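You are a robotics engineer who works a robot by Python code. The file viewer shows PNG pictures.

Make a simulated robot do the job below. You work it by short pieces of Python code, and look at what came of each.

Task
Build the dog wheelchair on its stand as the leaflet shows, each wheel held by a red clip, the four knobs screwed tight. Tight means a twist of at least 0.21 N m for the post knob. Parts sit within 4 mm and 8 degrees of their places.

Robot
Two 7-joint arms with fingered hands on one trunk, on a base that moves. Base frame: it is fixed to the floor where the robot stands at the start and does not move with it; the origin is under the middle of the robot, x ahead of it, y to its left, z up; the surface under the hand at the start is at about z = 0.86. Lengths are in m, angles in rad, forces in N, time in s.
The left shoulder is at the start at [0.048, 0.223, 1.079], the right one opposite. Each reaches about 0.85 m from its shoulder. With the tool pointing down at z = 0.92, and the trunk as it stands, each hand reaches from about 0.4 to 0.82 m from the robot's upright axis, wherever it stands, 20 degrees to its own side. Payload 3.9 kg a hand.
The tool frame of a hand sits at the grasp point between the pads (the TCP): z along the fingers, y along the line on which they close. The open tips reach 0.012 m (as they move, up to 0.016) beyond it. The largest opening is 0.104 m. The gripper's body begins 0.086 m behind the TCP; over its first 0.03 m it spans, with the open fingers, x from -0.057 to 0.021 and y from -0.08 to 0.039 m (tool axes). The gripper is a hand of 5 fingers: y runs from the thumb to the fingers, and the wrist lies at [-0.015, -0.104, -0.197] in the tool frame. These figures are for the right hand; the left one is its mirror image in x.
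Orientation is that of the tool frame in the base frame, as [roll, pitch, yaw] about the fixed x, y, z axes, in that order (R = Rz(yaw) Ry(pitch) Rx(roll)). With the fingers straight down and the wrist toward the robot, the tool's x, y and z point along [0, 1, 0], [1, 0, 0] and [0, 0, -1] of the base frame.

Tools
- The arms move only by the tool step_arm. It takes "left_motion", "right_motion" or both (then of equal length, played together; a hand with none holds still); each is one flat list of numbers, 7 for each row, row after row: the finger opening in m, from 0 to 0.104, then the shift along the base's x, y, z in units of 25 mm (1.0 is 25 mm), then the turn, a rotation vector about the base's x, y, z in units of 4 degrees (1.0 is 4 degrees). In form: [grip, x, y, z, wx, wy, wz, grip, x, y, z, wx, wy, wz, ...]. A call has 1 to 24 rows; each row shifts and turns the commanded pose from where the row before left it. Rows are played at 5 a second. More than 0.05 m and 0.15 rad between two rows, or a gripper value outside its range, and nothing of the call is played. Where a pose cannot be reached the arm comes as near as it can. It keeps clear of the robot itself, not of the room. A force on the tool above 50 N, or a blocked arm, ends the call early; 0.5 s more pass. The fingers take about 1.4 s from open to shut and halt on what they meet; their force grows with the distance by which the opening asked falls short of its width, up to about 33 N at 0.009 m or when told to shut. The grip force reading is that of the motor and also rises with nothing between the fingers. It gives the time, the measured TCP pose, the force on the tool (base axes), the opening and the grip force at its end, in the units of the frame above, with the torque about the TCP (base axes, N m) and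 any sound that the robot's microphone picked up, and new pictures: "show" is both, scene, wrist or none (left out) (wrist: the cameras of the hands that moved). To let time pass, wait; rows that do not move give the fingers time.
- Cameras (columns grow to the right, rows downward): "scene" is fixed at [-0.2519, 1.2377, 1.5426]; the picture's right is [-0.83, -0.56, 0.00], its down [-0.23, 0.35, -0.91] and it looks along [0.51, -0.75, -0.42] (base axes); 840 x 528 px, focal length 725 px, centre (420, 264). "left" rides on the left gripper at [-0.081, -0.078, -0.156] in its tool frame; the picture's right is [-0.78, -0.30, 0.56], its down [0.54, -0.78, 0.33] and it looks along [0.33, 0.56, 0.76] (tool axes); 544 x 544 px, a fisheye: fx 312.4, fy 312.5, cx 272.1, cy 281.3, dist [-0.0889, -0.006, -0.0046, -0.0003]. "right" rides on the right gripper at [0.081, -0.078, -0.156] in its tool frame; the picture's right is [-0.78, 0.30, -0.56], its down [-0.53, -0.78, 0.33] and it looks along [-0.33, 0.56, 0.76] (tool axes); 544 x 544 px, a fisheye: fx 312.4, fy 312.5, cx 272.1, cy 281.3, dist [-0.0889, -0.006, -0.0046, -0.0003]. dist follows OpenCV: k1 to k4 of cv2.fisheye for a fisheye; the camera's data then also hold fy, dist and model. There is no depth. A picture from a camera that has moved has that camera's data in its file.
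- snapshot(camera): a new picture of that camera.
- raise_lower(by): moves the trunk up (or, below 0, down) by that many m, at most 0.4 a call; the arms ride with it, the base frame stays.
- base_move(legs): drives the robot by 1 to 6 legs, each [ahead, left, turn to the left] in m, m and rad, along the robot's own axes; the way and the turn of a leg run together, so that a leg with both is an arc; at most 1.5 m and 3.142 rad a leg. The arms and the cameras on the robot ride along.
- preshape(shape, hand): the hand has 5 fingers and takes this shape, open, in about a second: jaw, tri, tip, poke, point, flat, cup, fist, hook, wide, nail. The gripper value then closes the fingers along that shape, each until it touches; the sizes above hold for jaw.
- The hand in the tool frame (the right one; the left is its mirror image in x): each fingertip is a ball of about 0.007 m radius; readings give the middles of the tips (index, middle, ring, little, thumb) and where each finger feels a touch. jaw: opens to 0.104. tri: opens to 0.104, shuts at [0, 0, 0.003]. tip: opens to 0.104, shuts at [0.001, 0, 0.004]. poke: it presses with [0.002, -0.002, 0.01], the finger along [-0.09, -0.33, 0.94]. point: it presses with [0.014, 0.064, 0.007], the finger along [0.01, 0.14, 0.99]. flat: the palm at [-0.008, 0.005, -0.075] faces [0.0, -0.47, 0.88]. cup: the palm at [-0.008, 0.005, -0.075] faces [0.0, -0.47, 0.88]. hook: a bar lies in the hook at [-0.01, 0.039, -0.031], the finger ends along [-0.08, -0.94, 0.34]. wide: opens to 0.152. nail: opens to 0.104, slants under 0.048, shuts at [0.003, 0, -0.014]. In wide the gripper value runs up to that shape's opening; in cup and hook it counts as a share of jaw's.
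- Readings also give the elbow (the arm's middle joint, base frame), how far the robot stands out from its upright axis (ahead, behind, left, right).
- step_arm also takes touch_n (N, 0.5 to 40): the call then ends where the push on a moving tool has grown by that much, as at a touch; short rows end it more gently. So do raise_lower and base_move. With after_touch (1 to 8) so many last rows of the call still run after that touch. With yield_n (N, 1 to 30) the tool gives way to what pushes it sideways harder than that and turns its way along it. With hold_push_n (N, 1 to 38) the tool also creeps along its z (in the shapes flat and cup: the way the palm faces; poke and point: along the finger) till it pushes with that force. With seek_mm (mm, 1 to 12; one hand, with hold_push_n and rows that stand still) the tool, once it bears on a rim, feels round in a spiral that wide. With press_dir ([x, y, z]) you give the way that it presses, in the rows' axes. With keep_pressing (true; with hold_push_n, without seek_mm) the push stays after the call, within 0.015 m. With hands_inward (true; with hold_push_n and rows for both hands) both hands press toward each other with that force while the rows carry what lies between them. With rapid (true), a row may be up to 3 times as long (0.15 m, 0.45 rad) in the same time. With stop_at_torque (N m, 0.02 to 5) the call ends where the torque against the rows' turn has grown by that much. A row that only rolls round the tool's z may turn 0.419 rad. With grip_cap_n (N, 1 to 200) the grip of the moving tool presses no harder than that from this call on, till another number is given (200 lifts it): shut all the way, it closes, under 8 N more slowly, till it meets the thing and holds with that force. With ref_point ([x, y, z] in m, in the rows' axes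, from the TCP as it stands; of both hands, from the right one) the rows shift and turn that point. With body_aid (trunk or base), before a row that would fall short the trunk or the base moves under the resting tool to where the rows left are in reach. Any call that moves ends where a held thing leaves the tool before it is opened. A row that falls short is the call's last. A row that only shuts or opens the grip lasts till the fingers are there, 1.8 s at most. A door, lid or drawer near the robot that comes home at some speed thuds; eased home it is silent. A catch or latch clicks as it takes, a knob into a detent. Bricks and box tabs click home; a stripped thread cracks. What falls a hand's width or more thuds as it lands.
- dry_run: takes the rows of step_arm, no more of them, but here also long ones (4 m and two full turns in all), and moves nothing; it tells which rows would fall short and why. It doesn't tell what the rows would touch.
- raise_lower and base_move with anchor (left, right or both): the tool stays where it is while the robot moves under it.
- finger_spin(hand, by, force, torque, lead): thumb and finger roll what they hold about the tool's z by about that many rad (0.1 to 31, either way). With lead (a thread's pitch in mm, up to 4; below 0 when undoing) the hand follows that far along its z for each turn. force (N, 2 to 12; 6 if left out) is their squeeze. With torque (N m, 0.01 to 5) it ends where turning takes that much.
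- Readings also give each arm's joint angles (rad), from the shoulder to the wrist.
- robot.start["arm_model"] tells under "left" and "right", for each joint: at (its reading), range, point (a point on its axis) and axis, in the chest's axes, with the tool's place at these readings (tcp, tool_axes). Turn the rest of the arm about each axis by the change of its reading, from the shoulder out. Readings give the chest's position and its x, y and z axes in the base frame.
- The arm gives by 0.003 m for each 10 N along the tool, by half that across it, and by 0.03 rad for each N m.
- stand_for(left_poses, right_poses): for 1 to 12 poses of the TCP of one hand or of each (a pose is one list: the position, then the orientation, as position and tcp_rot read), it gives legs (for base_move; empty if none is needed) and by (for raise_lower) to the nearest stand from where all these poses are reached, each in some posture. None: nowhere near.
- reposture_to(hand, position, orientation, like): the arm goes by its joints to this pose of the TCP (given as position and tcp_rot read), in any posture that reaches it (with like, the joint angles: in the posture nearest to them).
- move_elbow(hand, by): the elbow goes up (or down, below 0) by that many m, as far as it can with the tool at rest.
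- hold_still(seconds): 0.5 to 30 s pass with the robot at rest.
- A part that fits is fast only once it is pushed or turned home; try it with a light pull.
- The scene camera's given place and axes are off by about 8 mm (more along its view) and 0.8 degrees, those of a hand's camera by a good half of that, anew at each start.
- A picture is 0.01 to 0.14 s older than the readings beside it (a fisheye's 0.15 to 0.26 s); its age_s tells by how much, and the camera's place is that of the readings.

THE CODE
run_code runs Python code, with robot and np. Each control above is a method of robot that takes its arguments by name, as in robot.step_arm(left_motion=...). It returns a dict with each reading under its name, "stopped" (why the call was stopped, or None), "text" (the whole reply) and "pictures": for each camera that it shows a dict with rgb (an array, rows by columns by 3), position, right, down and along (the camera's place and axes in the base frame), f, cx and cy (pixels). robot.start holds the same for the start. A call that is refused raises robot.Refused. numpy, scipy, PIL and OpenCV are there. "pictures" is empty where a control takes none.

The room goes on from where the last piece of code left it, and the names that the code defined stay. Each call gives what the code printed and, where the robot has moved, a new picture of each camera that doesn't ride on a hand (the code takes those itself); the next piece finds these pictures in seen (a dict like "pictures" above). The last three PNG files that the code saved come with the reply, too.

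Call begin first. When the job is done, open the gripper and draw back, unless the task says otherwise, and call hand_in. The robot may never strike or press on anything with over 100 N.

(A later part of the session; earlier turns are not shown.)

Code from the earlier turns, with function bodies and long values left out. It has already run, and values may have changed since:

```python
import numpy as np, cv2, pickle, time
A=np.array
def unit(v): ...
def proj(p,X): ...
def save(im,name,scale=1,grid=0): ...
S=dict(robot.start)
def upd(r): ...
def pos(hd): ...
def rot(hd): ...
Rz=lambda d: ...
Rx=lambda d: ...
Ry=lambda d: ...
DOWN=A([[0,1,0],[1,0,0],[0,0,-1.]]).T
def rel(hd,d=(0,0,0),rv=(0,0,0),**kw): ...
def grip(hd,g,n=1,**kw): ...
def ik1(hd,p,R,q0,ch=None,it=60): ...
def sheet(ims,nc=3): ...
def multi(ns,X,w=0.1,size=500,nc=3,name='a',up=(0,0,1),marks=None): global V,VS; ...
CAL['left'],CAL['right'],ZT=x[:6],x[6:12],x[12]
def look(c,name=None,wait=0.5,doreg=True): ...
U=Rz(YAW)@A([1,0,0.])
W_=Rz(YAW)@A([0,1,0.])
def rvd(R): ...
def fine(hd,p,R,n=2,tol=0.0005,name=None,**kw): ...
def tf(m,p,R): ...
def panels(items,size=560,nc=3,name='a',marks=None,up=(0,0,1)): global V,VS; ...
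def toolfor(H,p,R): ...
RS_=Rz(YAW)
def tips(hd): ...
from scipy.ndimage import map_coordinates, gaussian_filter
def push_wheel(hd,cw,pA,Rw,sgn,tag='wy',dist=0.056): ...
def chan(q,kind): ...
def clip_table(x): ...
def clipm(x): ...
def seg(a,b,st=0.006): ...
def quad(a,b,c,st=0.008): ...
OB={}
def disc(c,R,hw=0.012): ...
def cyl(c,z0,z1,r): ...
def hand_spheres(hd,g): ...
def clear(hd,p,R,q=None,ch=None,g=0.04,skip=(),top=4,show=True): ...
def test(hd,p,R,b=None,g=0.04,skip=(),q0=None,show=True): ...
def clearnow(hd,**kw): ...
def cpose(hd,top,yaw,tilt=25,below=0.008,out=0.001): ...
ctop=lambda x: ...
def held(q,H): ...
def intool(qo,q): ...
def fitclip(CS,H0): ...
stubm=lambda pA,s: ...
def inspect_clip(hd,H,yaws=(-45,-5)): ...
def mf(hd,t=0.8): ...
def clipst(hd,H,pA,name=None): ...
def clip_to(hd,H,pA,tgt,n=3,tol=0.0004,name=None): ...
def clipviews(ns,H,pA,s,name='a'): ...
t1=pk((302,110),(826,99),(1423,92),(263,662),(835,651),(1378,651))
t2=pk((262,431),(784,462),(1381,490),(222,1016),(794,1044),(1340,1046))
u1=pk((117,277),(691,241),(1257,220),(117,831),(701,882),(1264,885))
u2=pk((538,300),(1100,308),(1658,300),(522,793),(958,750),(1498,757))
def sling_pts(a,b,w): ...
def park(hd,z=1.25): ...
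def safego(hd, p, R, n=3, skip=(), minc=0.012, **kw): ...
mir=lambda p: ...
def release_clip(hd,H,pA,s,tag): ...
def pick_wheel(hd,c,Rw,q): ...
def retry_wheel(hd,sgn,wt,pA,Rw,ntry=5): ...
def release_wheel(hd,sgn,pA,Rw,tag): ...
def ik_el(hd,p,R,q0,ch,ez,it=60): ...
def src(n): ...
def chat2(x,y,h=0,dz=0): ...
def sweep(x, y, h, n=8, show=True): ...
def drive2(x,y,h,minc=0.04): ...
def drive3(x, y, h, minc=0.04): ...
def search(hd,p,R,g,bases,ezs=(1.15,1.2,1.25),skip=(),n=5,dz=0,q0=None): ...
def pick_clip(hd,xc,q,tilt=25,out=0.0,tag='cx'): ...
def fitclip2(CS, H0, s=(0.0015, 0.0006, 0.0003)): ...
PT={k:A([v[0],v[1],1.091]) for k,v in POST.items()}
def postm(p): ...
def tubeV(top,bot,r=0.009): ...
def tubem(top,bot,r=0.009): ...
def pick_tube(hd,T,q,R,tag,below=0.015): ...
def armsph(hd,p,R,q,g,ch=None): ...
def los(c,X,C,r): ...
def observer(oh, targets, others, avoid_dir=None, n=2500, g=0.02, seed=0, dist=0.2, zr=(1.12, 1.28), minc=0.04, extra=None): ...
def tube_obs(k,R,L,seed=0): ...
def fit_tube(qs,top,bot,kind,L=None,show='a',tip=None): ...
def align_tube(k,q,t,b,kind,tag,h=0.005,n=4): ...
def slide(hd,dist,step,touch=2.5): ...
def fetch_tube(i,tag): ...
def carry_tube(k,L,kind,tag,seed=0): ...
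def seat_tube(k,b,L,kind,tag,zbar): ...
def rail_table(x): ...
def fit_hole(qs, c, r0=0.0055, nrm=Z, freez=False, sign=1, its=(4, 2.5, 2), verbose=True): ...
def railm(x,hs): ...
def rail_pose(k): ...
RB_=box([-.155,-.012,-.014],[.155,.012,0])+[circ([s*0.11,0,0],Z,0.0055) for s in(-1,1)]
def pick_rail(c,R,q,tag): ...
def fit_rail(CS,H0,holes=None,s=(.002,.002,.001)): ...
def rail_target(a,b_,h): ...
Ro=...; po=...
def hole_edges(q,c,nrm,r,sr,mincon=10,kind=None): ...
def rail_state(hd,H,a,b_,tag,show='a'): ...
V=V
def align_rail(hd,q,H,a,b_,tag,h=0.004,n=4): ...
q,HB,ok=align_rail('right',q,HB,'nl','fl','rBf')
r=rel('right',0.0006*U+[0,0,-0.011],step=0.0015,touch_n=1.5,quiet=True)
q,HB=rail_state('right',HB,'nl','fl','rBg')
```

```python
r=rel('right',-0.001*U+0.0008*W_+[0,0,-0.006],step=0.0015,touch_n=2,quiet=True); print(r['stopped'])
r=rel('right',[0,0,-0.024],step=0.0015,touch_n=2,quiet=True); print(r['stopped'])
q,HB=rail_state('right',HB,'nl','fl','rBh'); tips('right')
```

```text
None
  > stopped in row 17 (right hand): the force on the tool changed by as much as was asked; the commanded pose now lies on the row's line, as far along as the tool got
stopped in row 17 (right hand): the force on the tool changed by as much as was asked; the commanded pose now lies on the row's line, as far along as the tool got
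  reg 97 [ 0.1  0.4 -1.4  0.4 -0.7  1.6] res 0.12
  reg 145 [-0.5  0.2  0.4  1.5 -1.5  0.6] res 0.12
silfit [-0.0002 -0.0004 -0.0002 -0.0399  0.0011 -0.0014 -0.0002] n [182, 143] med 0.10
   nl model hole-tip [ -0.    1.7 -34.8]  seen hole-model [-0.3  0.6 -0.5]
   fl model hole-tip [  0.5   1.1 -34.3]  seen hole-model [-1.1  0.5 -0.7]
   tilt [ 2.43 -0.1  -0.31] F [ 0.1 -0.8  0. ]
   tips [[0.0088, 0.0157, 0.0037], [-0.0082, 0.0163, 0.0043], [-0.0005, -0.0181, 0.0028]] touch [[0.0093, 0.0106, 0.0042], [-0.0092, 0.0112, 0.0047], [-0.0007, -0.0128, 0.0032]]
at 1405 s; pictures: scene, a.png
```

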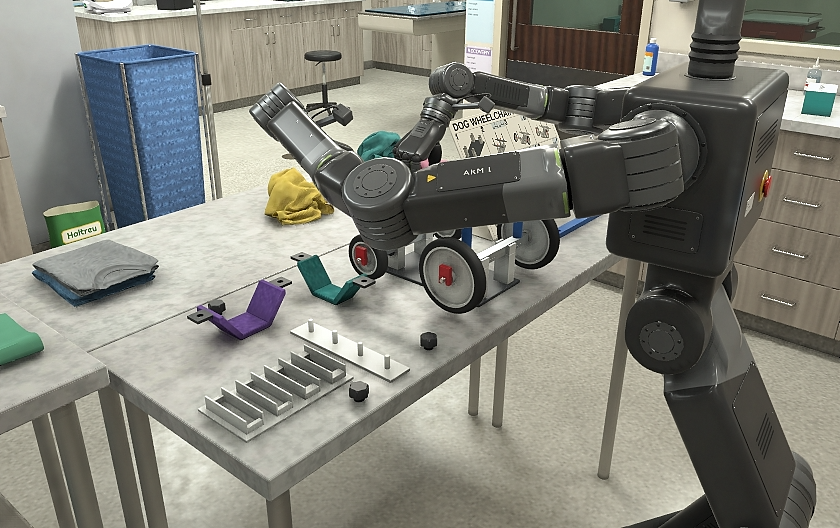

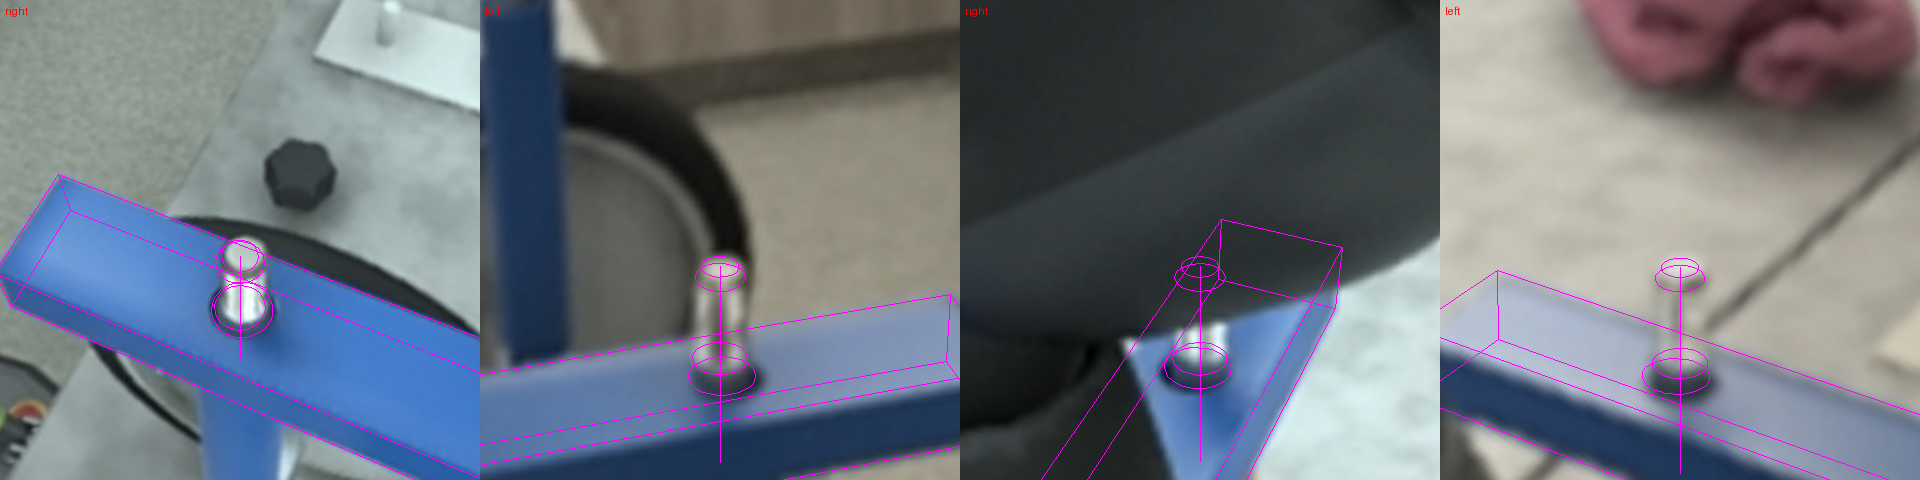

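```python
grip('right',0.04,quiet=True)
r=rel('right',[0,0,0.05],step=0.008,touch_n=2.5,quiet=True); print(r['stopped'])
def railpts(a,b_):
    c,R=rail_target(a,b_,-0.0345); return np.vstack([seg(c-0.155*R[:,0]+s*0.012*R[:,1]-[0,0,z],c+0.155*R[:,0]+s*0.012*R[:,1]-[0,0,z]) for s in(-1,1) for z in(0,0.014)])
OB['railL']=railpts('nl','fl')
q=look('right','rBi'); c_,R_=rail_target('nl','fl',-0.0345); multi([q,look('left',wait=0)],c_,w=0.34,size=700,nc=2,marks=tf(RB_,c_,R_),name='b')
safego('right',pos('right')+[0,-0.03,0.1],rot('right'),n=1,minc=0.03); park('right',1.28)
safego('left',pos('left')+[-0.02,0.04,0.12],rot('left'),n=1,minc=0.03); park('left',1.28)
drive2(-0.17,-0.12,0)
cA,RAr=rail_pose('A'); yawA=np.degrees(np.arctan2(RAr[1,0],RAr[0,0]))-90; Rp=Rz(yawA)@DOWN; pp=A([cA[0],cA[1],ZT+0.0128])
safego('right',pp+[-0.02,0,0.2],Rp,n=2,minc=0.03)
safego('right',pp+[0,0,0.03],Rp,n=2,minc=0.02,step=0.02); q=look('right','rAa'); clearnow('right')
multi([q],cA+[0,0.05,0],w=0.25,size=700,nc=1,marks=tf(RB_,cA,RAr))
```

```text
None
  reg 173 [ 0.2 -0.2 -0.1  1.1 -1.   0.3] res 0.11
  reg 172 [-0.7  0.3  0.4  1.6 -1.2  0.6] res 0.12
right p [0.4926 0.1017 1.2228] rv [-1.   0.7 83.6] F [-1.0, 0.9, -0.3] T [0.01, -0.02, 0.03] gap 0.0383 gf 0.1 stop None
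   elbow [0.3145, -0.2016, 1.2776] [ 1.57  0.46 -1.04  1.4   1.77 -1.53 -0.47] [(0.135, 'railL', 'finger'), (0.152, 'postfl', 'finger'), (0.156, 'postnl', 'finger'), (0.169, 'postnr', 'upper')]
right parked [ 0.4204 -0.126   1.2822] elbow [0.1282, -0.3804, 1.2761] None
left p [0.5208 0.3297 1.2106] rv [-15.2   6.2 -76.1] F [0.1, 0.2, 0.2] T [-0.04, 0.01, 0.04] gap 0.0197 gf 0.1 stop None
   elbow [0.2944, 0.5326, 1.2547] [ 1.48  0.54 -0.88  1.03  1.87 -1.75 -0.66] [(0.213, 'railL', 'finger'), (0.228, 'postfl', 'finger'), (0.24, 'postnl', 'finger'), (0.241, 'tfl', 'finger')]
left parked [0.4209 0.435  1.2837] elbow [0.1294, 0.6781, 1.2748] None
{'left': ((0.207, 'postnl', 'finger'), [-0.15, -0.08, 0.0]), 'right': ((0.203, 'postnr', 'finger'), [-0.0, 0.15, 0.88])}
base [-0.1663, -0.1376, -0.007] None
right p [ 0.355  -0.4194  1.0705] rv [-0.2  0.1 -6.3] F [-0.4, -0.4, 0.2] T [0.04, -0.02, -0.03] gap 0.0383 gf 0.1 stop None
   elbow [0.0292, -0.6239, 1.2154] [ 1.26  0.98 -1.16  1.84  0.93 -1.36  0.92] [(0.167, 'leaflet', 'finger'), (0.185, 'railA', 'finger'), (0.2, 'table', 'finger'), (0.288, 'knob0', 'finger')]
right p [ 0.377  -0.4265  0.9036] rv [-0.2  0.2 -6. ] F [0.1, 0.8, -0.3] T [0.0, 0.0, 0.01] gap 0.0383 gf 0.1 stop None
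   elbow [0.0264, -0.6028, 1.1565] [ 0.99  0.88 -1.27  1.6   0.68 -1.01  0.98] [(0.019, 'railA', 'finger'), (0.03, 'table', 'finger'), (0.064, 'leaflet', 'finger'), (0.211, 'knob0', 'cam')]
  reg 29 [-0.5  0.8 -0.3  0.   0.2  0.4] res 0.08
   clear [(0.022, 'railA', 'finger'), (0.031, 'table', 'finger'), (0.061, 'leaflet', 'finger'), (0.213, 'knob0', 'cam')]
at 1430 s; pictures: scene, b.png, a.png
```

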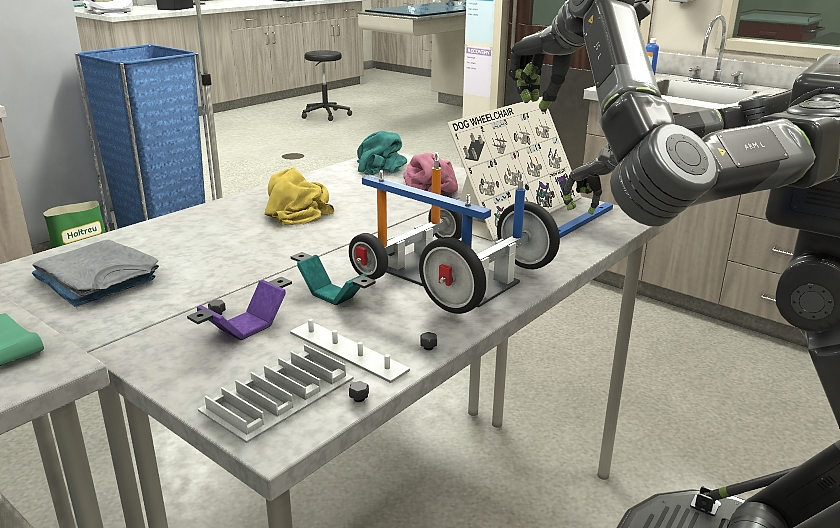

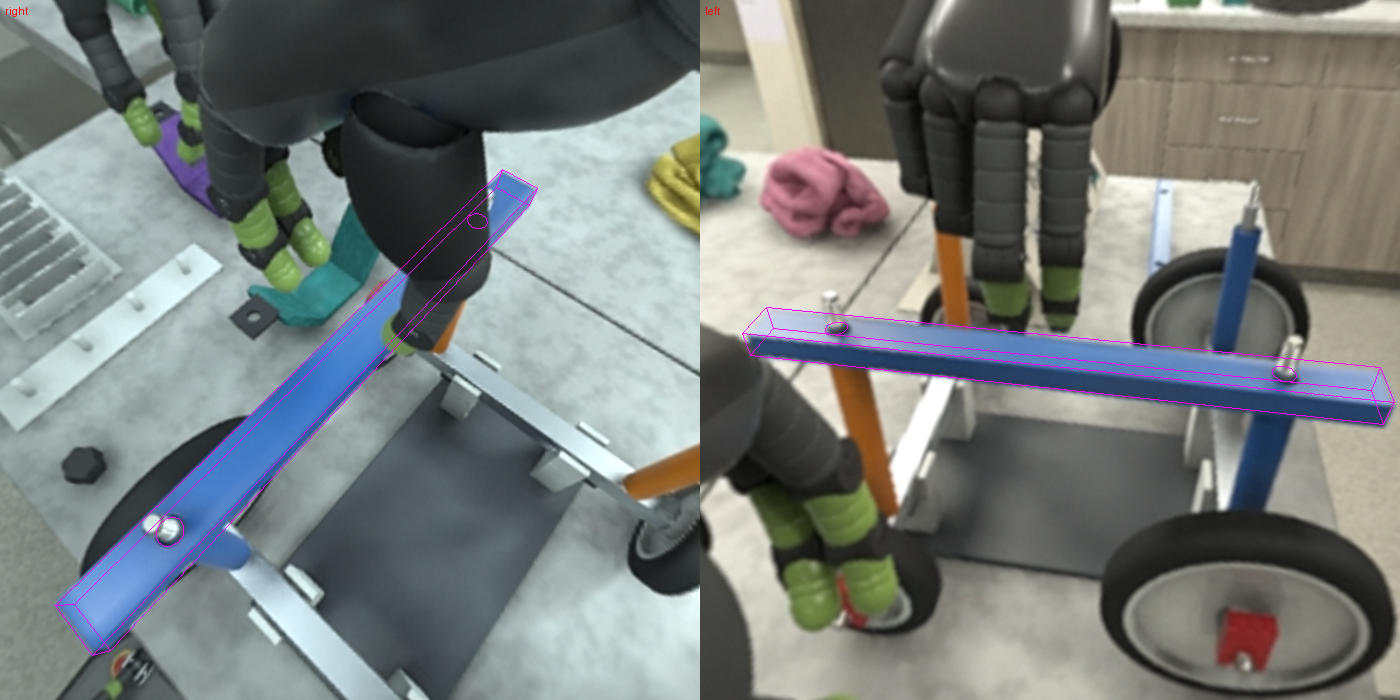

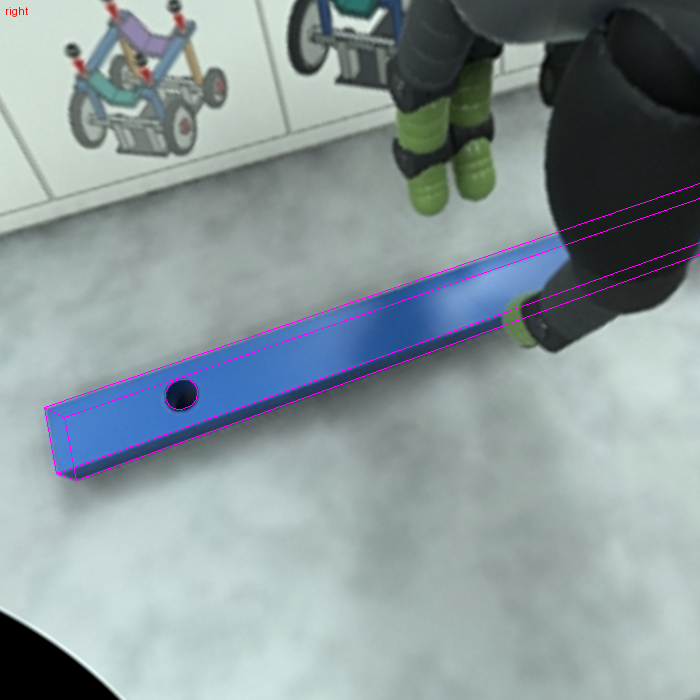

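```python
def pick_rail(c,R,q,tag):
    yaw=np.degrees(np.arctan2(R[1,0],R[0,0]))-90; Rp=Rz(yaw)@DOWN; pp=A([c[0],c[1],ZT+0.018])
    r=rel('right',pp-q['TP'],rvd(Rp@q['TR'].T),step=0.005,touch_n=2,quiet=True); assert not r['stopped']
    q=fine('right',pp,Rp,n=1,tol=0.001); grip('right',0.032,quiet=True)
    for i in range(9):
        rel('right',[0,0,-0.001],quiet=True); F=mf('right',0.5); print(round(pos('right')[2]-ZT,4),F.round(1),end=' | ')
        if F[2]>1.8: break
    rel('right',[0,0,0.0004],quiet=True)
    grip('right',0.0,n=3,grip_cap_n=15); tips('right'); print(pos('right')[2]-ZT,mf('right'))
    rel('right',[0,0,0.02],step=0.004,quiet=True); rel('right',[0,0,0.05],step=0.008); tips('right')
    q2=look('right',tag+'c'); H=fit_rail([intool(q2,q2)],(A([0,-0.0015,-0.0005]),DOWN.T@Rz(90))); print(H[0],rvd(H[1]@(DOWN.T@Rz(90)).T))
    c_,R_=held(q2,H); panels([(q2,c_+s*0.11*R_[:,0],0.09) for s in(1,0,-1)],size=500,nc=3,marks=tf(RB_,c_,R_))
    return H
HA=pick_rail(cA,RAr,q,'rA'); OB.pop('railA');
```

```text
reg 22 [ 0.5  0.7  0.4  0.4 -0.1 -0.2] res 0.05
  err mm [ 3.2 -1.  -0.2] deg [-0.14  0.04 -0.17]
  reg 23 [ 0.7  0.1 -0.1 -0.1  0.1 -0.2] res 0.09
  err mm [ 0.2 -0.4 -0.1] deg [ 0.27 -0.05  0.15]
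0.0191 [-0.   0.1  0.3] | 0.0164 [ 0.5 -0.1  0.5] | 0.0163 [ 0.1 -0.4  0.1] | 0.0147 [-0.1  0.2  0.1] | 0.0145 [0.2 0.2 0.6] | 0.0138 [-0.2 -0.3  1.8] | right p [ 0.3753 -0.4225  0.8728] rv [-0.3 -0.  -6.2] F [0.4, 0.3, 0.6] T [0.02, 0.0, -0.01] gap 0.0185 gf 15.5 stop None
   tips [[0.0077, 0.0162, 0.0035], [-0.0093, 0.0151, 0.0038], [0.0003, -0.017, 0.003]] touch [[0.0082, 0.0125, 0.0041], [-0.009, 0.0124, 0.0041], [0.0008, -0.0117, 0.0028]]
0.01438379604972373 [-0.1806  1.0071  0.43  ]
right p [ 0.3754 -0.4246  0.9405] rv [-0.3 -0.  -6.3] F [0.4, -1.0, -1.4] T [0.0, 0.03, -0.01] gap 0.0186 gf 14.7 stop None
   tips [[0.0077, 0.0162, 0.0035], [-0.0093, 0.0151, 0.0038], [0.0003, -0.017, 0.003]] touch [[0.0078, 0.0113, 0.0032], [-0.0093, 0.0125, 0.0034], [0.0001, -0.0121, 0.0036]]
  reg: too few 6
silfit [-0.0006  0.0013 -0.0005  0.006  -0.0095  0.0073 -0.0005] n [195] med 0.09
[-0.0006 -0.0002 -0.001 ] [ 0.3439 -0.5423  0.4155]
at 1447 s; pictures: scene, a.png
```

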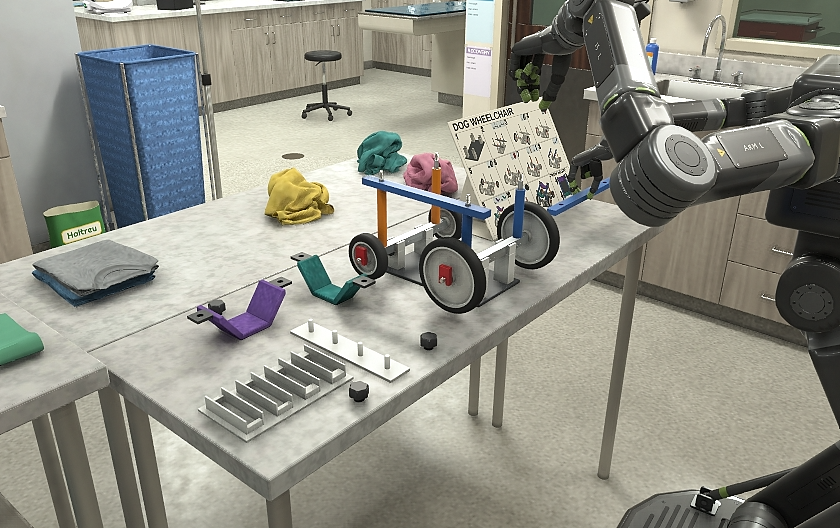

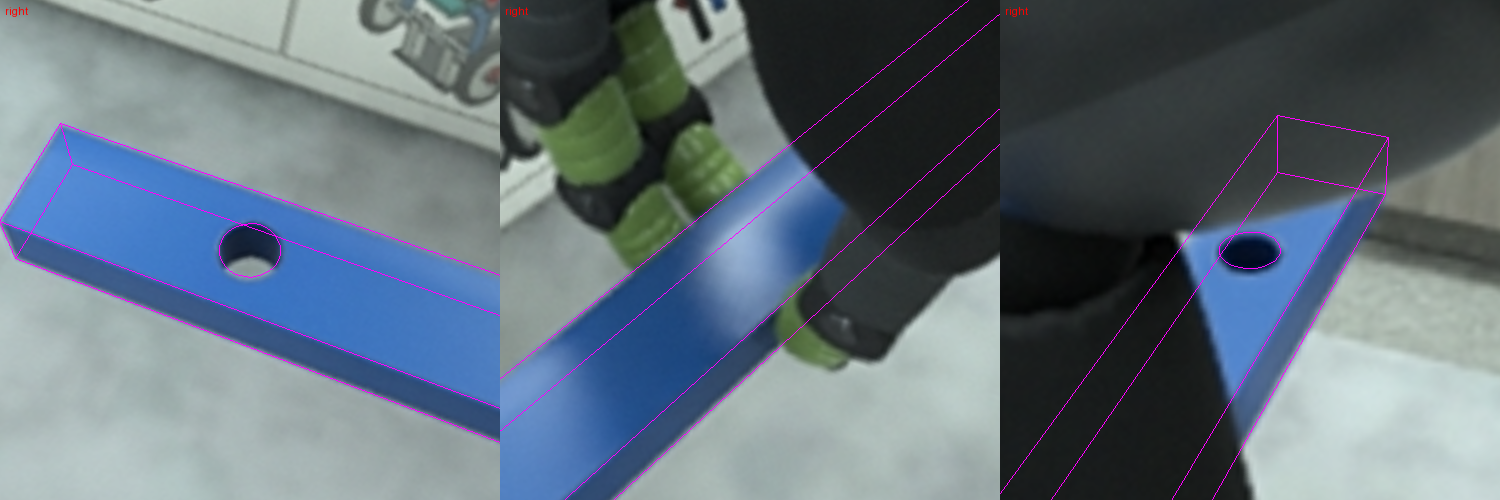

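```python
safego('right',A([0.33,-0.41,1.19]),Rz(0)@DOWN,n=2,minc=0.03,step=0.02)
safego('right',A([0.32,-0.36,1.20]),Rz(50)@DOWN,n=2,minc=0.03,step=0.02,rstep=0.08); tips('right')
drive2(-0.01,0.03,0); tips('right')
ct,Rct=rail_target('nr','fr',0.025); pt,Rt=toolfor(HA,ct,Rct)
safego('right',pt+[0,0,0.05],Rt,n=3,minc=0.03,step=0.02,rstep=0.08); tips('right')
safego('right',pt,Rt,n=1,minc=0.03,step=0.01)
oth=[armsph('right',pt+[0,0,dz],Rt,ik1('right',pt+[0,0,dz],Rt,S['right_joint angles'])[0],0.03) for dz in(0,-0.06)]
po,Ro=observer('left',[PT['fr'],PT['nr'],PT['fr']+[0,0,0.03]],oth,avoid_dir=U,extra=seg(ct-0.155*U,ct+0.155*U),zr=(1.13,1.2),minc=0.045,dist=0.24,n=5000)
safego('left',po+[0,0.03,0.08],Ro,n=2,minc=0.04); safego('left',po,Ro,n=1,minc=0.035,step=0.02)
q,HA=rail_state('right',HA,'nr','fr','rAe')
```

```text
right p [ 0.3319 -0.4097  1.1859] rv [0.1 0.2 0. ] F [0.3, 0.4, -1.5] T [0.0, -0.03, 0.03] gap 0.0191 gf 14.6 stop None
   elbow [0.0339, -0.6233, 1.2562] [ 1.46  0.98 -1.04  1.87  1.16 -1.56  0.78] [(0.269, 'leaflet', 'finger'), (0.319, 'table', 'finger'), (0.35, 'wnr', 'finger'), (0.36, 'cn', 'finger')]
right p [ 0.3219 -0.3578  1.2   ] rv [ 0.2 -0.3 50.1] F [0.3, 0.4, -1.5] T [0.03, 0.01, 0.05] gap 0.019 gf 15.2 stop None
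   elbow [0.0521, -0.6079, 1.2505] [ 1.41  0.91 -0.94  1.68  1.61 -1.43 -0.13] [(0.273, 'leaflet', 'finger'), (0.309, 'wnr', 'finger'), (0.317, 'table', 'upper'), (0.32, 'postnr', 'finger')]
   tips [[0.0081, 0.0164, 0.0041], [-0.0093, 0.0151, 0.0038], [0.0003, -0.0176, 0.003]] touch [[0.0095, 0.012, 0.0039], [-0.0093, 0.0115, 0.0038], [-0.0002, -0.0125, 0.0027]]
{'left': ((0.198, 'postnl', 'finger'), [-0.12, -0.09, 0.0]), 'right': ((0.165, 'leaflet', 'finger'), [-0.01, 0.03, 0.0])}
base [-0.0079, 0.0303, -0.0] None
   tips [[0.0081, 0.0164, 0.0041], [-0.0093, 0.0151, 0.0038], [0.0003, -0.0176, 0.003]] touch [[0.0089, 0.0119, 0.0047], [-0.0091, 0.012, 0.0039], [0.0, -0.0122, 0.0036]]
right p [ 0.4754 -0.0487  1.1794] rv [ 0.3 -0.  84.6] F [-0.3, 0.1, -1.3] T [0.01, 0.04, -0.02] gap 0.0194 gf 15.2 stop None
   elbow [0.2895, -0.3469, 1.2376] [ 1.41  0.54 -0.97  1.5   1.73 -1.52 -0.54] [(0.127, 'postnr', 'finger'), (0.128, 'postfr', 'finger'), (0.146, 'tnr', 'finger'), (0.147, 'tfr', 'finger')]
   tips [[0.0081, 0.0164, 0.0041], [-0.0093, 0.0151, 0.0038], [0.0003, -0.0176, 0.003]] touch [[0.0088, 0.0112, 0.0044], [-0.009, 0.0114, 0.0038], [-0.0001, -0.0121, 0.0027]]
right p [ 0.4764 -0.0505  1.1309] rv [ 1.   0.4 84.5] F [-0.1, 0.2, -1.4] T [0.0, 0.01, 0.01] gap 0.0194 gf 14.9 stop None
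   elbow [0.2841, -0.3555, 1.2125] [ 1.33  0.56 -1.01  1.52  1.71 -1.44 -0.57] [(0.098, 'postfr', 'finger'), (0.102, 'postnr', 'finger'), (0.112, 'tnr', 'finger'), (0.114, 'tfr', 'finger')]
observer left [0.551 0.105 1.136] [ -8. -16. -92.] cam-target [-0.05  0.28  0.15] score 0.60 418
left p [0.547  0.1361 1.2183] rv [ -8.5 -15.5 -91.8] F [-0.4, -0.3, 0.3] T [0.02, 0.0, 0.03] gap 0.0197 gf 0.0 stop None
   elbow [0.3011, 0.3933, 1.2452] [ 1.44  0.48 -0.85  1.1   1.89 -1.54 -0.98] [(0.126, 'postfl', 'finger'), (0.133, 'railL', 'finger'), (0.154, 'tfl', 'finger'), (0.193, 'postnl', 'finger')]
left p [0.5521 0.1018 1.135 ] rv [ -8.  -15.9 -91.7] F [-0.1, -0.3, -1.1] T [-0.01, -0.01, 0.0] gap 0.0197 gf 0.1 stop None
   elbow [0.2976, 0.3797, 1.1986] [ 1.29  0.46 -0.9   1.16  1.83 -1.39 -1.03] [(0.053, 'railL', 'finger'), (0.054, 'postfl', 'finger'), (0.077, 'tfl', 'finger'), (0.145, 'postfr', 'finger')]
  reg 154 [-0.4  0.9  0.2  0.1 -1.6  0.8] res 0.16
  reg 137 [ 0.1  0.3 -0.2  2.   0.3  0.6] res 0.14
silfit [-0.0007 -0.0007 -0.0002 -0.0273  0.0436 -0.0203 -0.0003] n [196, 147] med 0.10
   nr model hole-tip [ 0.7 -4.7 30.5]  seen hole-model [-0.2  0.4 -0.5]
   fr model hole-tip [-0.2  0.6 19.9]  seen hole-model [-0.5  0.3 -0.7]
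   tilt [1.58 2.82 1.01] F [ 0.1 -0.  -1.7]
at 1468 s; pictures: scene, a.png
```

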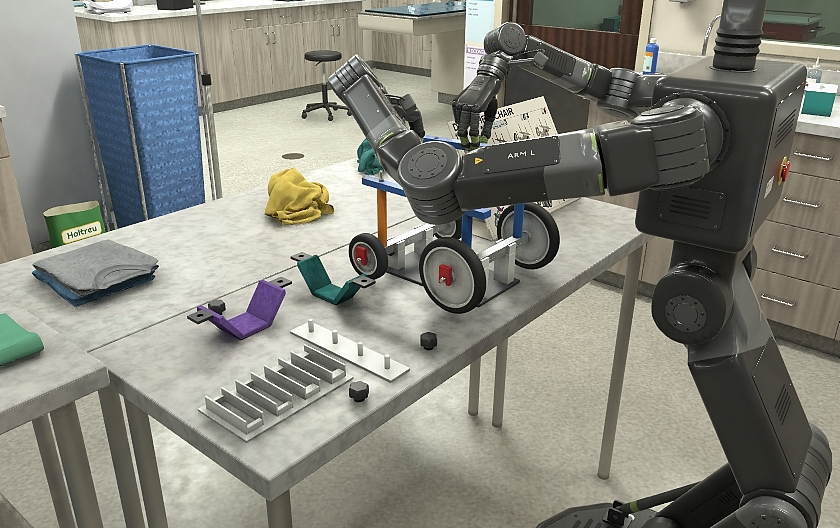

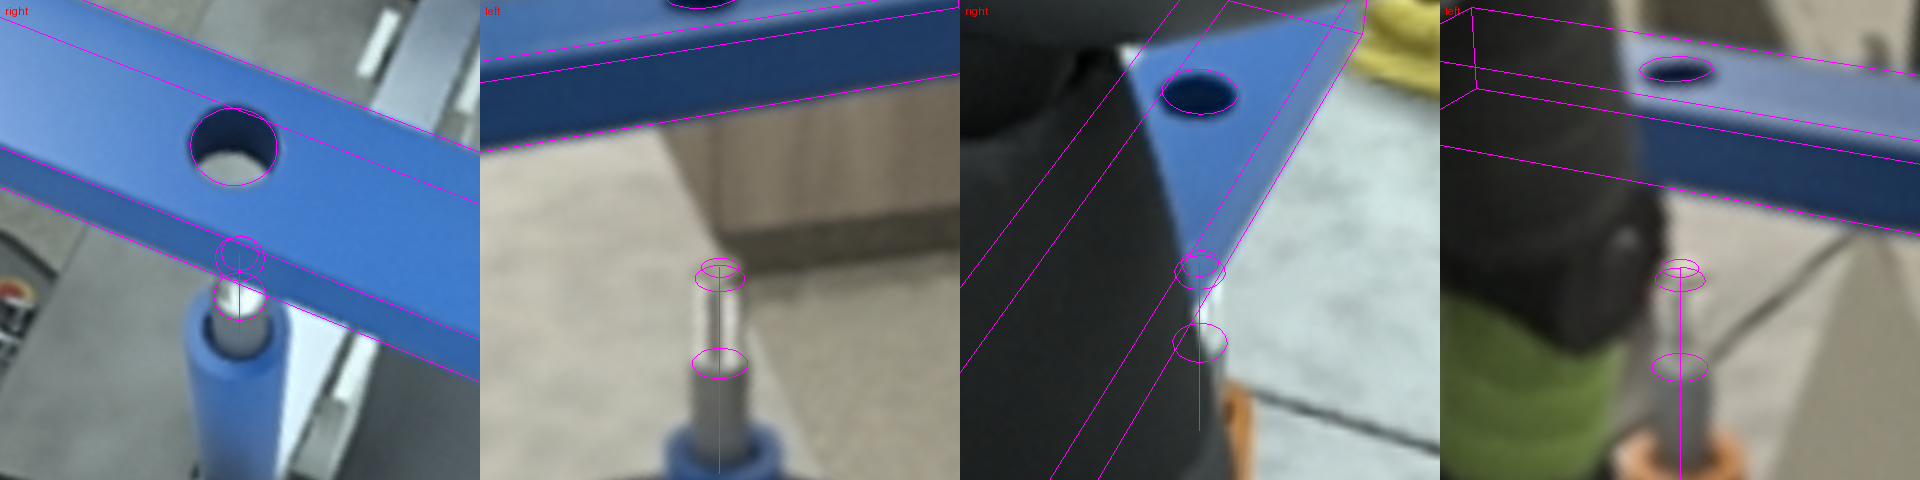

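```python
PT['fr']=PT['fr']-0.0004*W_
q,HA,ok=align_rail('right',q,HA,'nr','fr','rAf',h=0.012,n=1)
q,HA,ok=align_rail('right',q,HA,'nr','fr','rAf',h=0.0045,n=5); print(ok)
if ok:
    r=rel('right',0.0003*U+[0,0,-0.011],step=0.0015,touch_n=1.5,quiet=True); print(r['stopped'])
    q,HA=rail_state('right',HA,'nr','fr','rAg'); tips('right')
```

```text
reg 125 [-0.8  0.2 -0.6  0.3 -0.8  1.6] res 0.14
  reg 137 [ 0.1  0.4 -0.3  1.3  0.1  0.5] res 0.12
silfit [ 0.0002 -0.0002  0.0004 -0.0233  0.0012  0.0166 -0.0002] n [198, 149] med 0.10
   nr model hole-tip [ 0.6  1.4 12.1]  seen hole-model [-0.3  0.4 -0.4]
   fr model hole-tip [-0.1 -2.1 13. ]  seen hole-model [-0.2  0.5 -0.5]
   tilt [ 1.37 -0.2  -1.37] F [ 0.1  0.  -1.3]
  reg 118 [-0.1  0.6 -0.6  0.6 -0.7  2.6] res 0.15
  reg 135 [ 0.2  0.4 -0.3  1.6  0.5  0.7] res 0.13
silfit [ 0.      0.      0.0003 -0.0168  0.0013  0.0009 -0.    ] n [199, 145] med 0.10
   nr model hole-tip [-0.7  1.8  2.5]  seen hole-model [-0.3  0.5 -0.5]
   fr model hole-tip [-1.3  1.2  2.1]  seen hole-model [-0.1  0.5 -0.3]
   tilt [ 1.08  0.13 -0.6 ] F [ 0.2  0.  -1.1]
  reg 119 [-0.4  0.7 -0.2 -0.2 -2.8  1.7] res 0.17
  reg 139 [ 0.2  0.4 -0.2  1.7  0.5  0.8] res 0.14
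silfit [-0.0001 -0.0002 -0.0003 -0.0005 -0.0005 -0.0002 -0.0001] n [200, 145] med 0.10
   nr model hole-tip [ 0.5 -0.2  4.8]  seen hole-model [-0.4  0.4 -0.5]
   fr model hole-tip [-0.  -0.8  5.5]  seen hole-model [-0.6  0.5 -0.2]
   tilt [-0.06 -0.16 -0.6 ] F [ 0.2 -0.  -1.8]
True
None
  reg 118 [-0.7  0.9 -0.8 -0.1 -1.1  1.9] res 0.17
  reg 136 [ 0.2  0.4 -0.3  1.5  0.8  0.5] res 0.13
silfit [-0.0002 -0.0002  0.0001 -0.007   0.0065 -0.0098 -0.0001] n [200, 142] med 0.10
   nr model hole-tip [ 0.7 -1.5 -5. ]  seen hole-model [-0.4  0.5 -0.5]
   fr model hole-tip [ 0.1 -0.1 -5.9]  seen hole-model [-0.3  0.4 -0.2]
   tilt [ 0.35  0.28 -0.06] F [ 0.2 -0.1 -1.2]
   tips [[0.0094, 0.0154, 0.0037], [-0.0091, 0.0159, 0.0044], [0.0001, -0.0179, 0.0032]] touch [[0.0092, 0.0117, 0.0046], [-0.0088, 0.0105, 0.0039], [0.0002, -0.0126, 0.0034]]
at 1476 s; pictures: scene, a.png
```

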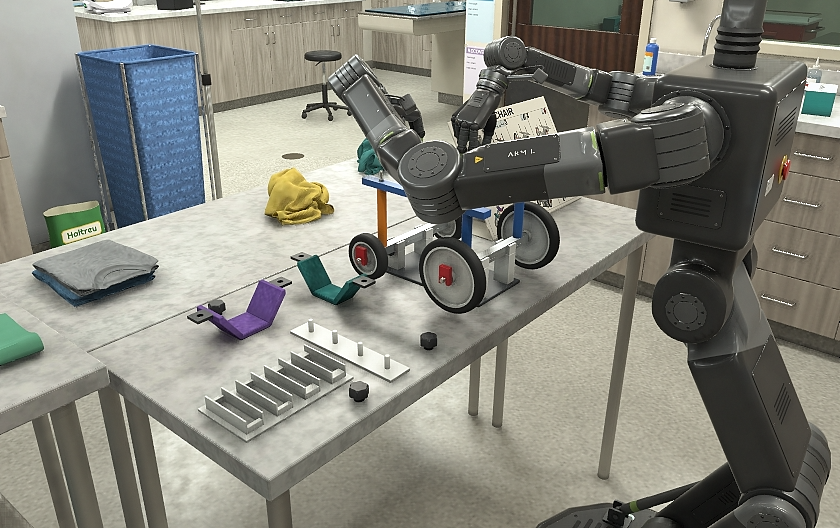

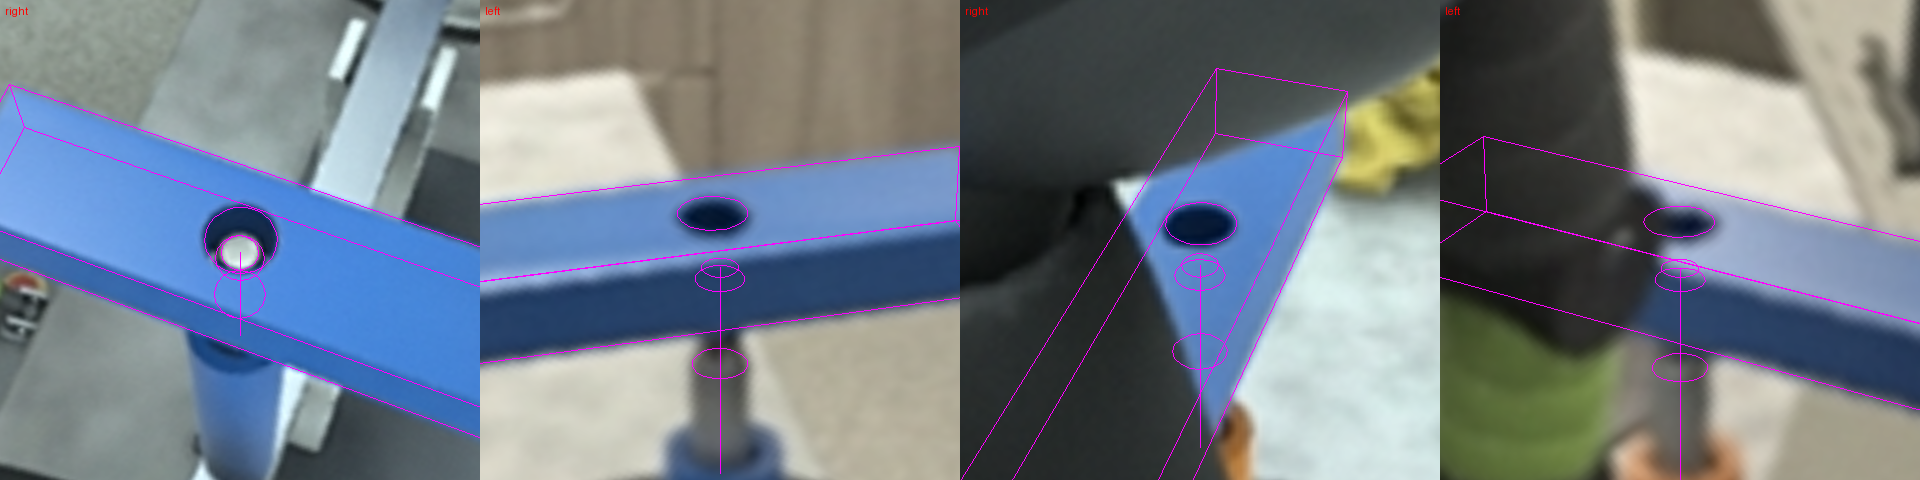

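```python
r=rel('right',0.0004*W_+[0,0,-0.032],step=0.0015,touch_n=2,quiet=True); print(r['stopped'])
q,HA=rail_state('right',HA,'nr','fr','rAh'); c_,R_=held(q,HA)
if c_[2]-0.014-PT['nr'][2]<-0.032:
    grip('right',0.04,quiet=True)
    r=rel('right',[0,0,0.05],step=0.008,touch_n=2.5,quiet=True); print(r['stopped'])
    OB['railR']=railpts('nr','fr')
    q=look('right','rAi'); c_,R_=rail_target('nr','fr',-0.0345); multi([q,look('left',wait=0)],c_,w=0.34,size=700,nc=2,marks=tf(RB_,c_,R_),name='b')
```

```text
> stopped in row 21 (right hand): the force on the tool changed by as much as was asked; the commanded pose now lies on the row's line, as far along as the tool got
stopped in row 21 (right hand): the force on the tool changed by as much as was asked; the commanded pose now lies on the row's line, as far along as the tool got
  reg 95 [-0.6  0.8  0.2  0.3 -0.9  1.3] res 0.15
  reg 141 [ 0.1  0.4 -0.4  1.7  0.3  0.5] res 0.14
silfit [-0.0003  0.0001 -0.0001 -0.007  -0.0045  0.0036 -0.0001] n [191, 130] med 0.10
   nr model hole-tip [  1.3   0.1 -33.8]  seen hole-model [-0.7  0.9 -0.8]
   fr model hole-tip [  0.7   0.8 -33.7]  seen hole-model [-1.   0.5 -0.6]
   tilt [ 0.7   0.   -0.27] F [0.5 0.2 0.1]
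None
  reg 148 [-0.3  1.1 -1.   1.3 -0.7  1.1] res 0.17
  reg 135 [ 0.2  0.4 -0.2  1.5  0.9  0.4] res 0.13
at 1485 s; pictures: scene, a.png, b.png
```

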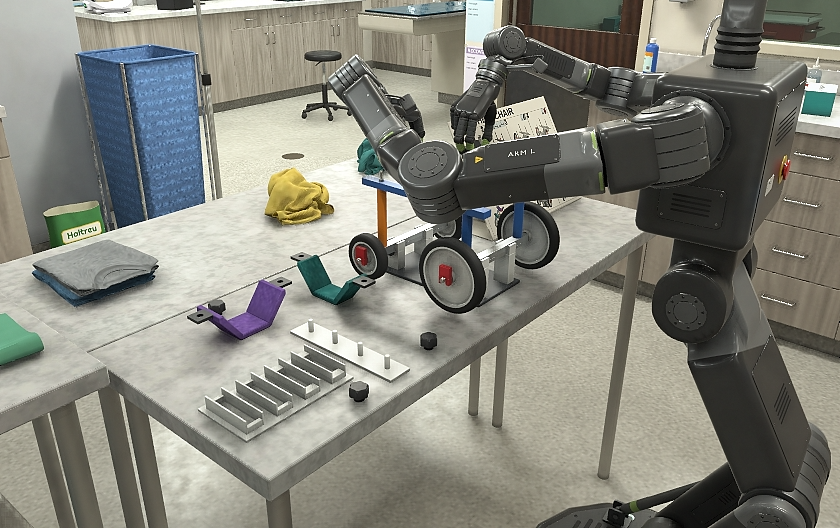

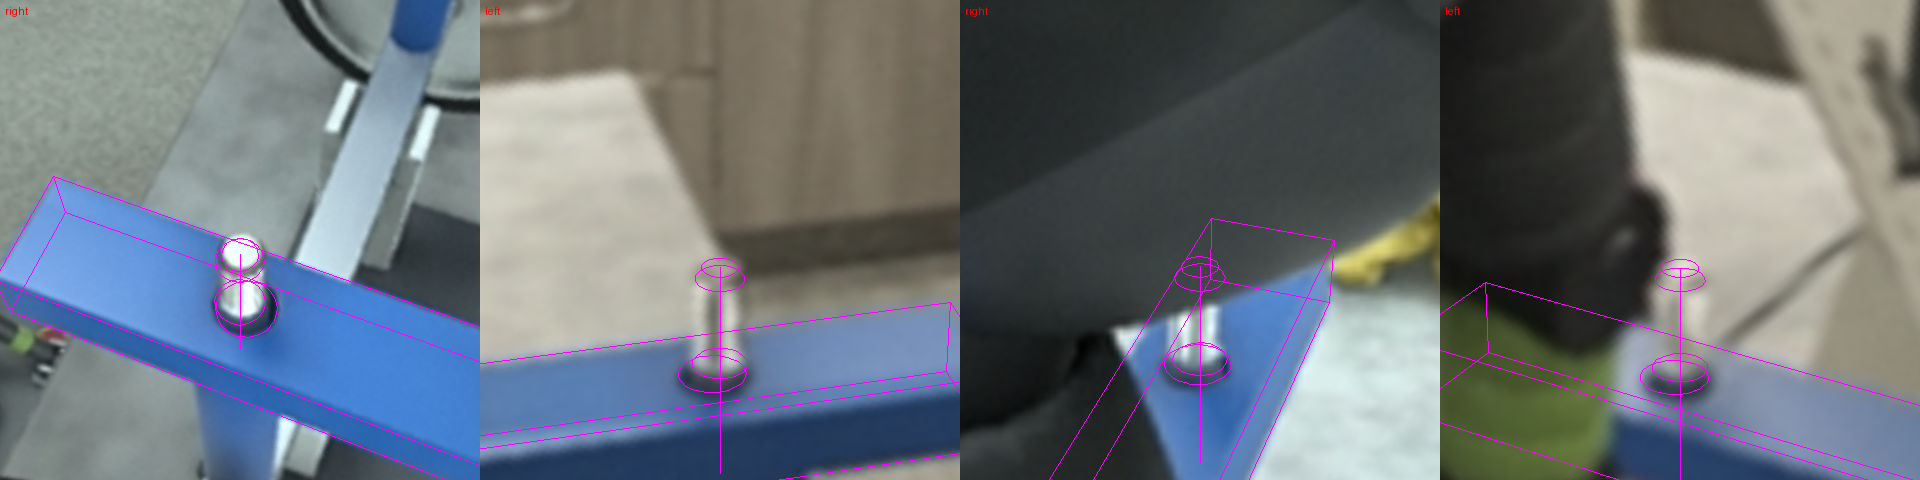

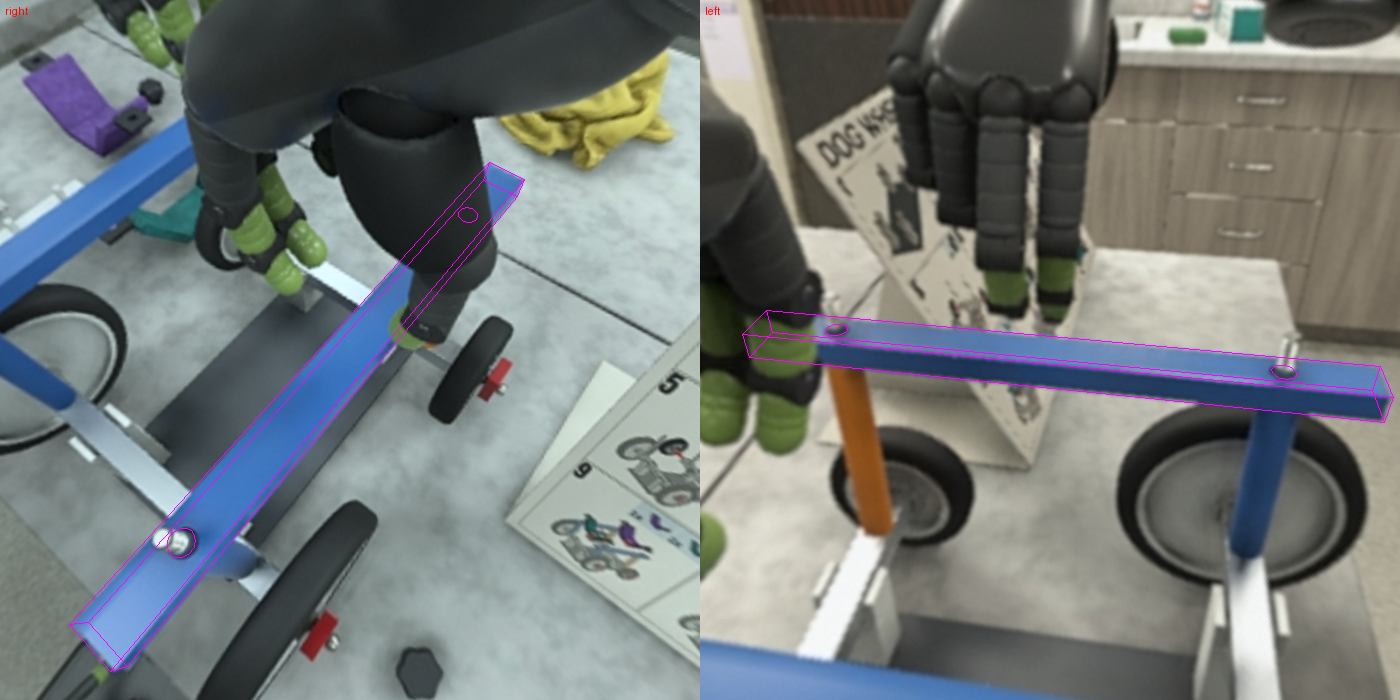

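```python
safego('right',pos('right')+[0,-0.03,0.1],rot('right'),n=1,minc=0.03); park('right',1.28)
safego('left',pos('left')+[-0.02,0.04,0.12],rot('left'),n=1,minc=0.03); park('left',1.28)
drive2(0.03,0.28,0)
safego('left',A([0.60,0.47,1.12]),Rz(-10)@Ry(-20)@DOWN,n=2,minc=0.04); look('left','sl0')
safego('left',A([0.60,0.50,0.96]),Rz(10)@Ry(-30)@Rx(15)@DOWN,n=2,minc=0.02,step=0.02); look('left','sl1')
safego('left',A([0.60,0.40,1.0]),Rz(-60)@Ry(-20)@DOWN,n=2,minc=0.025,step=0.02); look('left','sl2')
safego('left',A([0.70,0.45,1.02]),Rz(-45)@DOWN,n=2,minc=0.025,step=0.02); look('left','sl3')
cP=(A(u1)+A(u2))/2; cT=(A(t1)+A(t2))/2; print(cP,cT)
panels([(n,c-[0,0,0.03],0.26) for c in(cP,cT) for n in('sl0','sl1','sl2','sl3')],size=480,nc=4); save(sheet(V,4),'b')
```

```text
right p [ 0.4743 -0.0773  1.222 ] rv [-4.5  1.4 83.9] F [0.0, -0.2, 0.8] T [0.01, 0.01, 0.0] gap 0.0422 gf 0.0 stop None
   elbow [0.2876, -0.3555, 1.2688] [ 1.51  0.56 -0.98  1.48  1.74 -1.61 -0.52] [(0.136, 'railR', 'finger'), (0.151, 'postfr', 'finger'), (0.159, 'postnr', 'finger'), (0.176, 'tfr', 'finger')]
right parked [ 0.4141 -0.2531  1.2795] elbow [0.1145, -0.4962, 1.2708] None
left p [0.5315 0.14   1.257 ] rv [ -8.  -15.9 -91.7] F [0.1, -0.1, -1.0] T [0.0, 0.03, -0.02] gap 0.0197 gf 0.1 stop None
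   elbow [0.2978, 0.4002, 1.2585] [ 1.47  0.5  -0.81  1.15  1.89 -1.58 -0.91] [(0.169, 'postfl', 'finger'), (0.172, 'railL', 'finger'), (0.198, 'tfl', 'finger'), (0.206, 'postnl', 'finger')]
left parked [0.4102 0.3118 1.2772] elbow [0.1185, 0.5626, 1.2727] None
{'left': ((0.239, 'postnl', 'finger'), [-0.01, 0.03, 0.0]), 'right': ((0.184, 'postnr', 'finger'), [0.02, 0.24, 0.0])}
base [0.0322, 0.2806, -0.015] None
left p [0.6023 0.467  1.1166] rv [ -1.7 -19.8 -10.2] F [0.2, 0.9, -0.6] T [-0.03, 0.01, 0.02] gap 0.0197 gf 0.2 stop None
   elbow [0.2553, 0.7419, 1.1868] [ 1.11  0.87 -1.    1.93  0.65 -1.14  0.84] [(0.201, 'purple', 'finger'), (0.233, 'rack', 'finger'), (0.248, 'table', 'finger'), (0.258, 'teal', 'finger')]
  reg 163 [-0.8  0.2  0.2  1.1 -0.7  0.7] res 0.12
left p [0.5986 0.502  0.9592] rv [ 17.7 -28.5  13.5] F [0.6, 1.0, -0.4] T [0.0, -0.01, 0.04] gap 0.0197 gf 0.1 stop None
   elbow [0.2505, 0.6835, 1.0955] [ 0.81  0.66 -1.22  1.78 -0.22 -1.43  1.3 ] [(0.049, 'purple', 'finger'), (0.084, 'rack', 'finger'), (0.084, 'table', 'finger'), (0.114, 'teal', 'cam')]
  reg 22 [-0.9 -0.7 -0.1 -0.6  0.2  0.1] res 0.12
left p [0.5997 0.3982 0.9992] rv [-10.4 -17.9 -59.4] F [-0.3, -0.9, -0.1] T [0.0, -0.01, 0.02] gap 0.0197 gf 0.0 stop None
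   elbow [0.2801, 0.7201, 1.2069] [ 1.28  0.8  -1.52  1.44  2.05 -0.53 -0.8 ] [(0.075, 'purple', 'finger'), (0.126, 'teal', 'finger'), (0.128, 'table', 'finger'), (0.134, 'rack', 'finger')]
  reg 127 [-1.   0.3  0.5  1.2  0.7 -1.1] res 0.13
left p [0.7004 0.4502 1.0201] rv [  0.1  -0.1 -45.1] F [0.5, -0.8, 0.9] T [0.01, -0.01, -0.02] gap 0.0197 gf 0.1 stop None
   elbow [0.3478, 0.6301, 1.2583] [ 1.51  0.48 -1.67  0.86  1.93 -0.85 -0.53] [(0.105, 'purple', 'finger'), (0.126, 'knob3', 'finger'), (0.149, 'table', 'finger'), (0.18, 'teal', 'finger')]
  reg 173 [-0.5 -0.2  0.3  0.4  1.3 -0. ] res 0.14
[0.6763 0.4486 0.9211] [0.6268 0.2558 0.9209]
at 1510 s; pictures: scene, a.png, b.png
```

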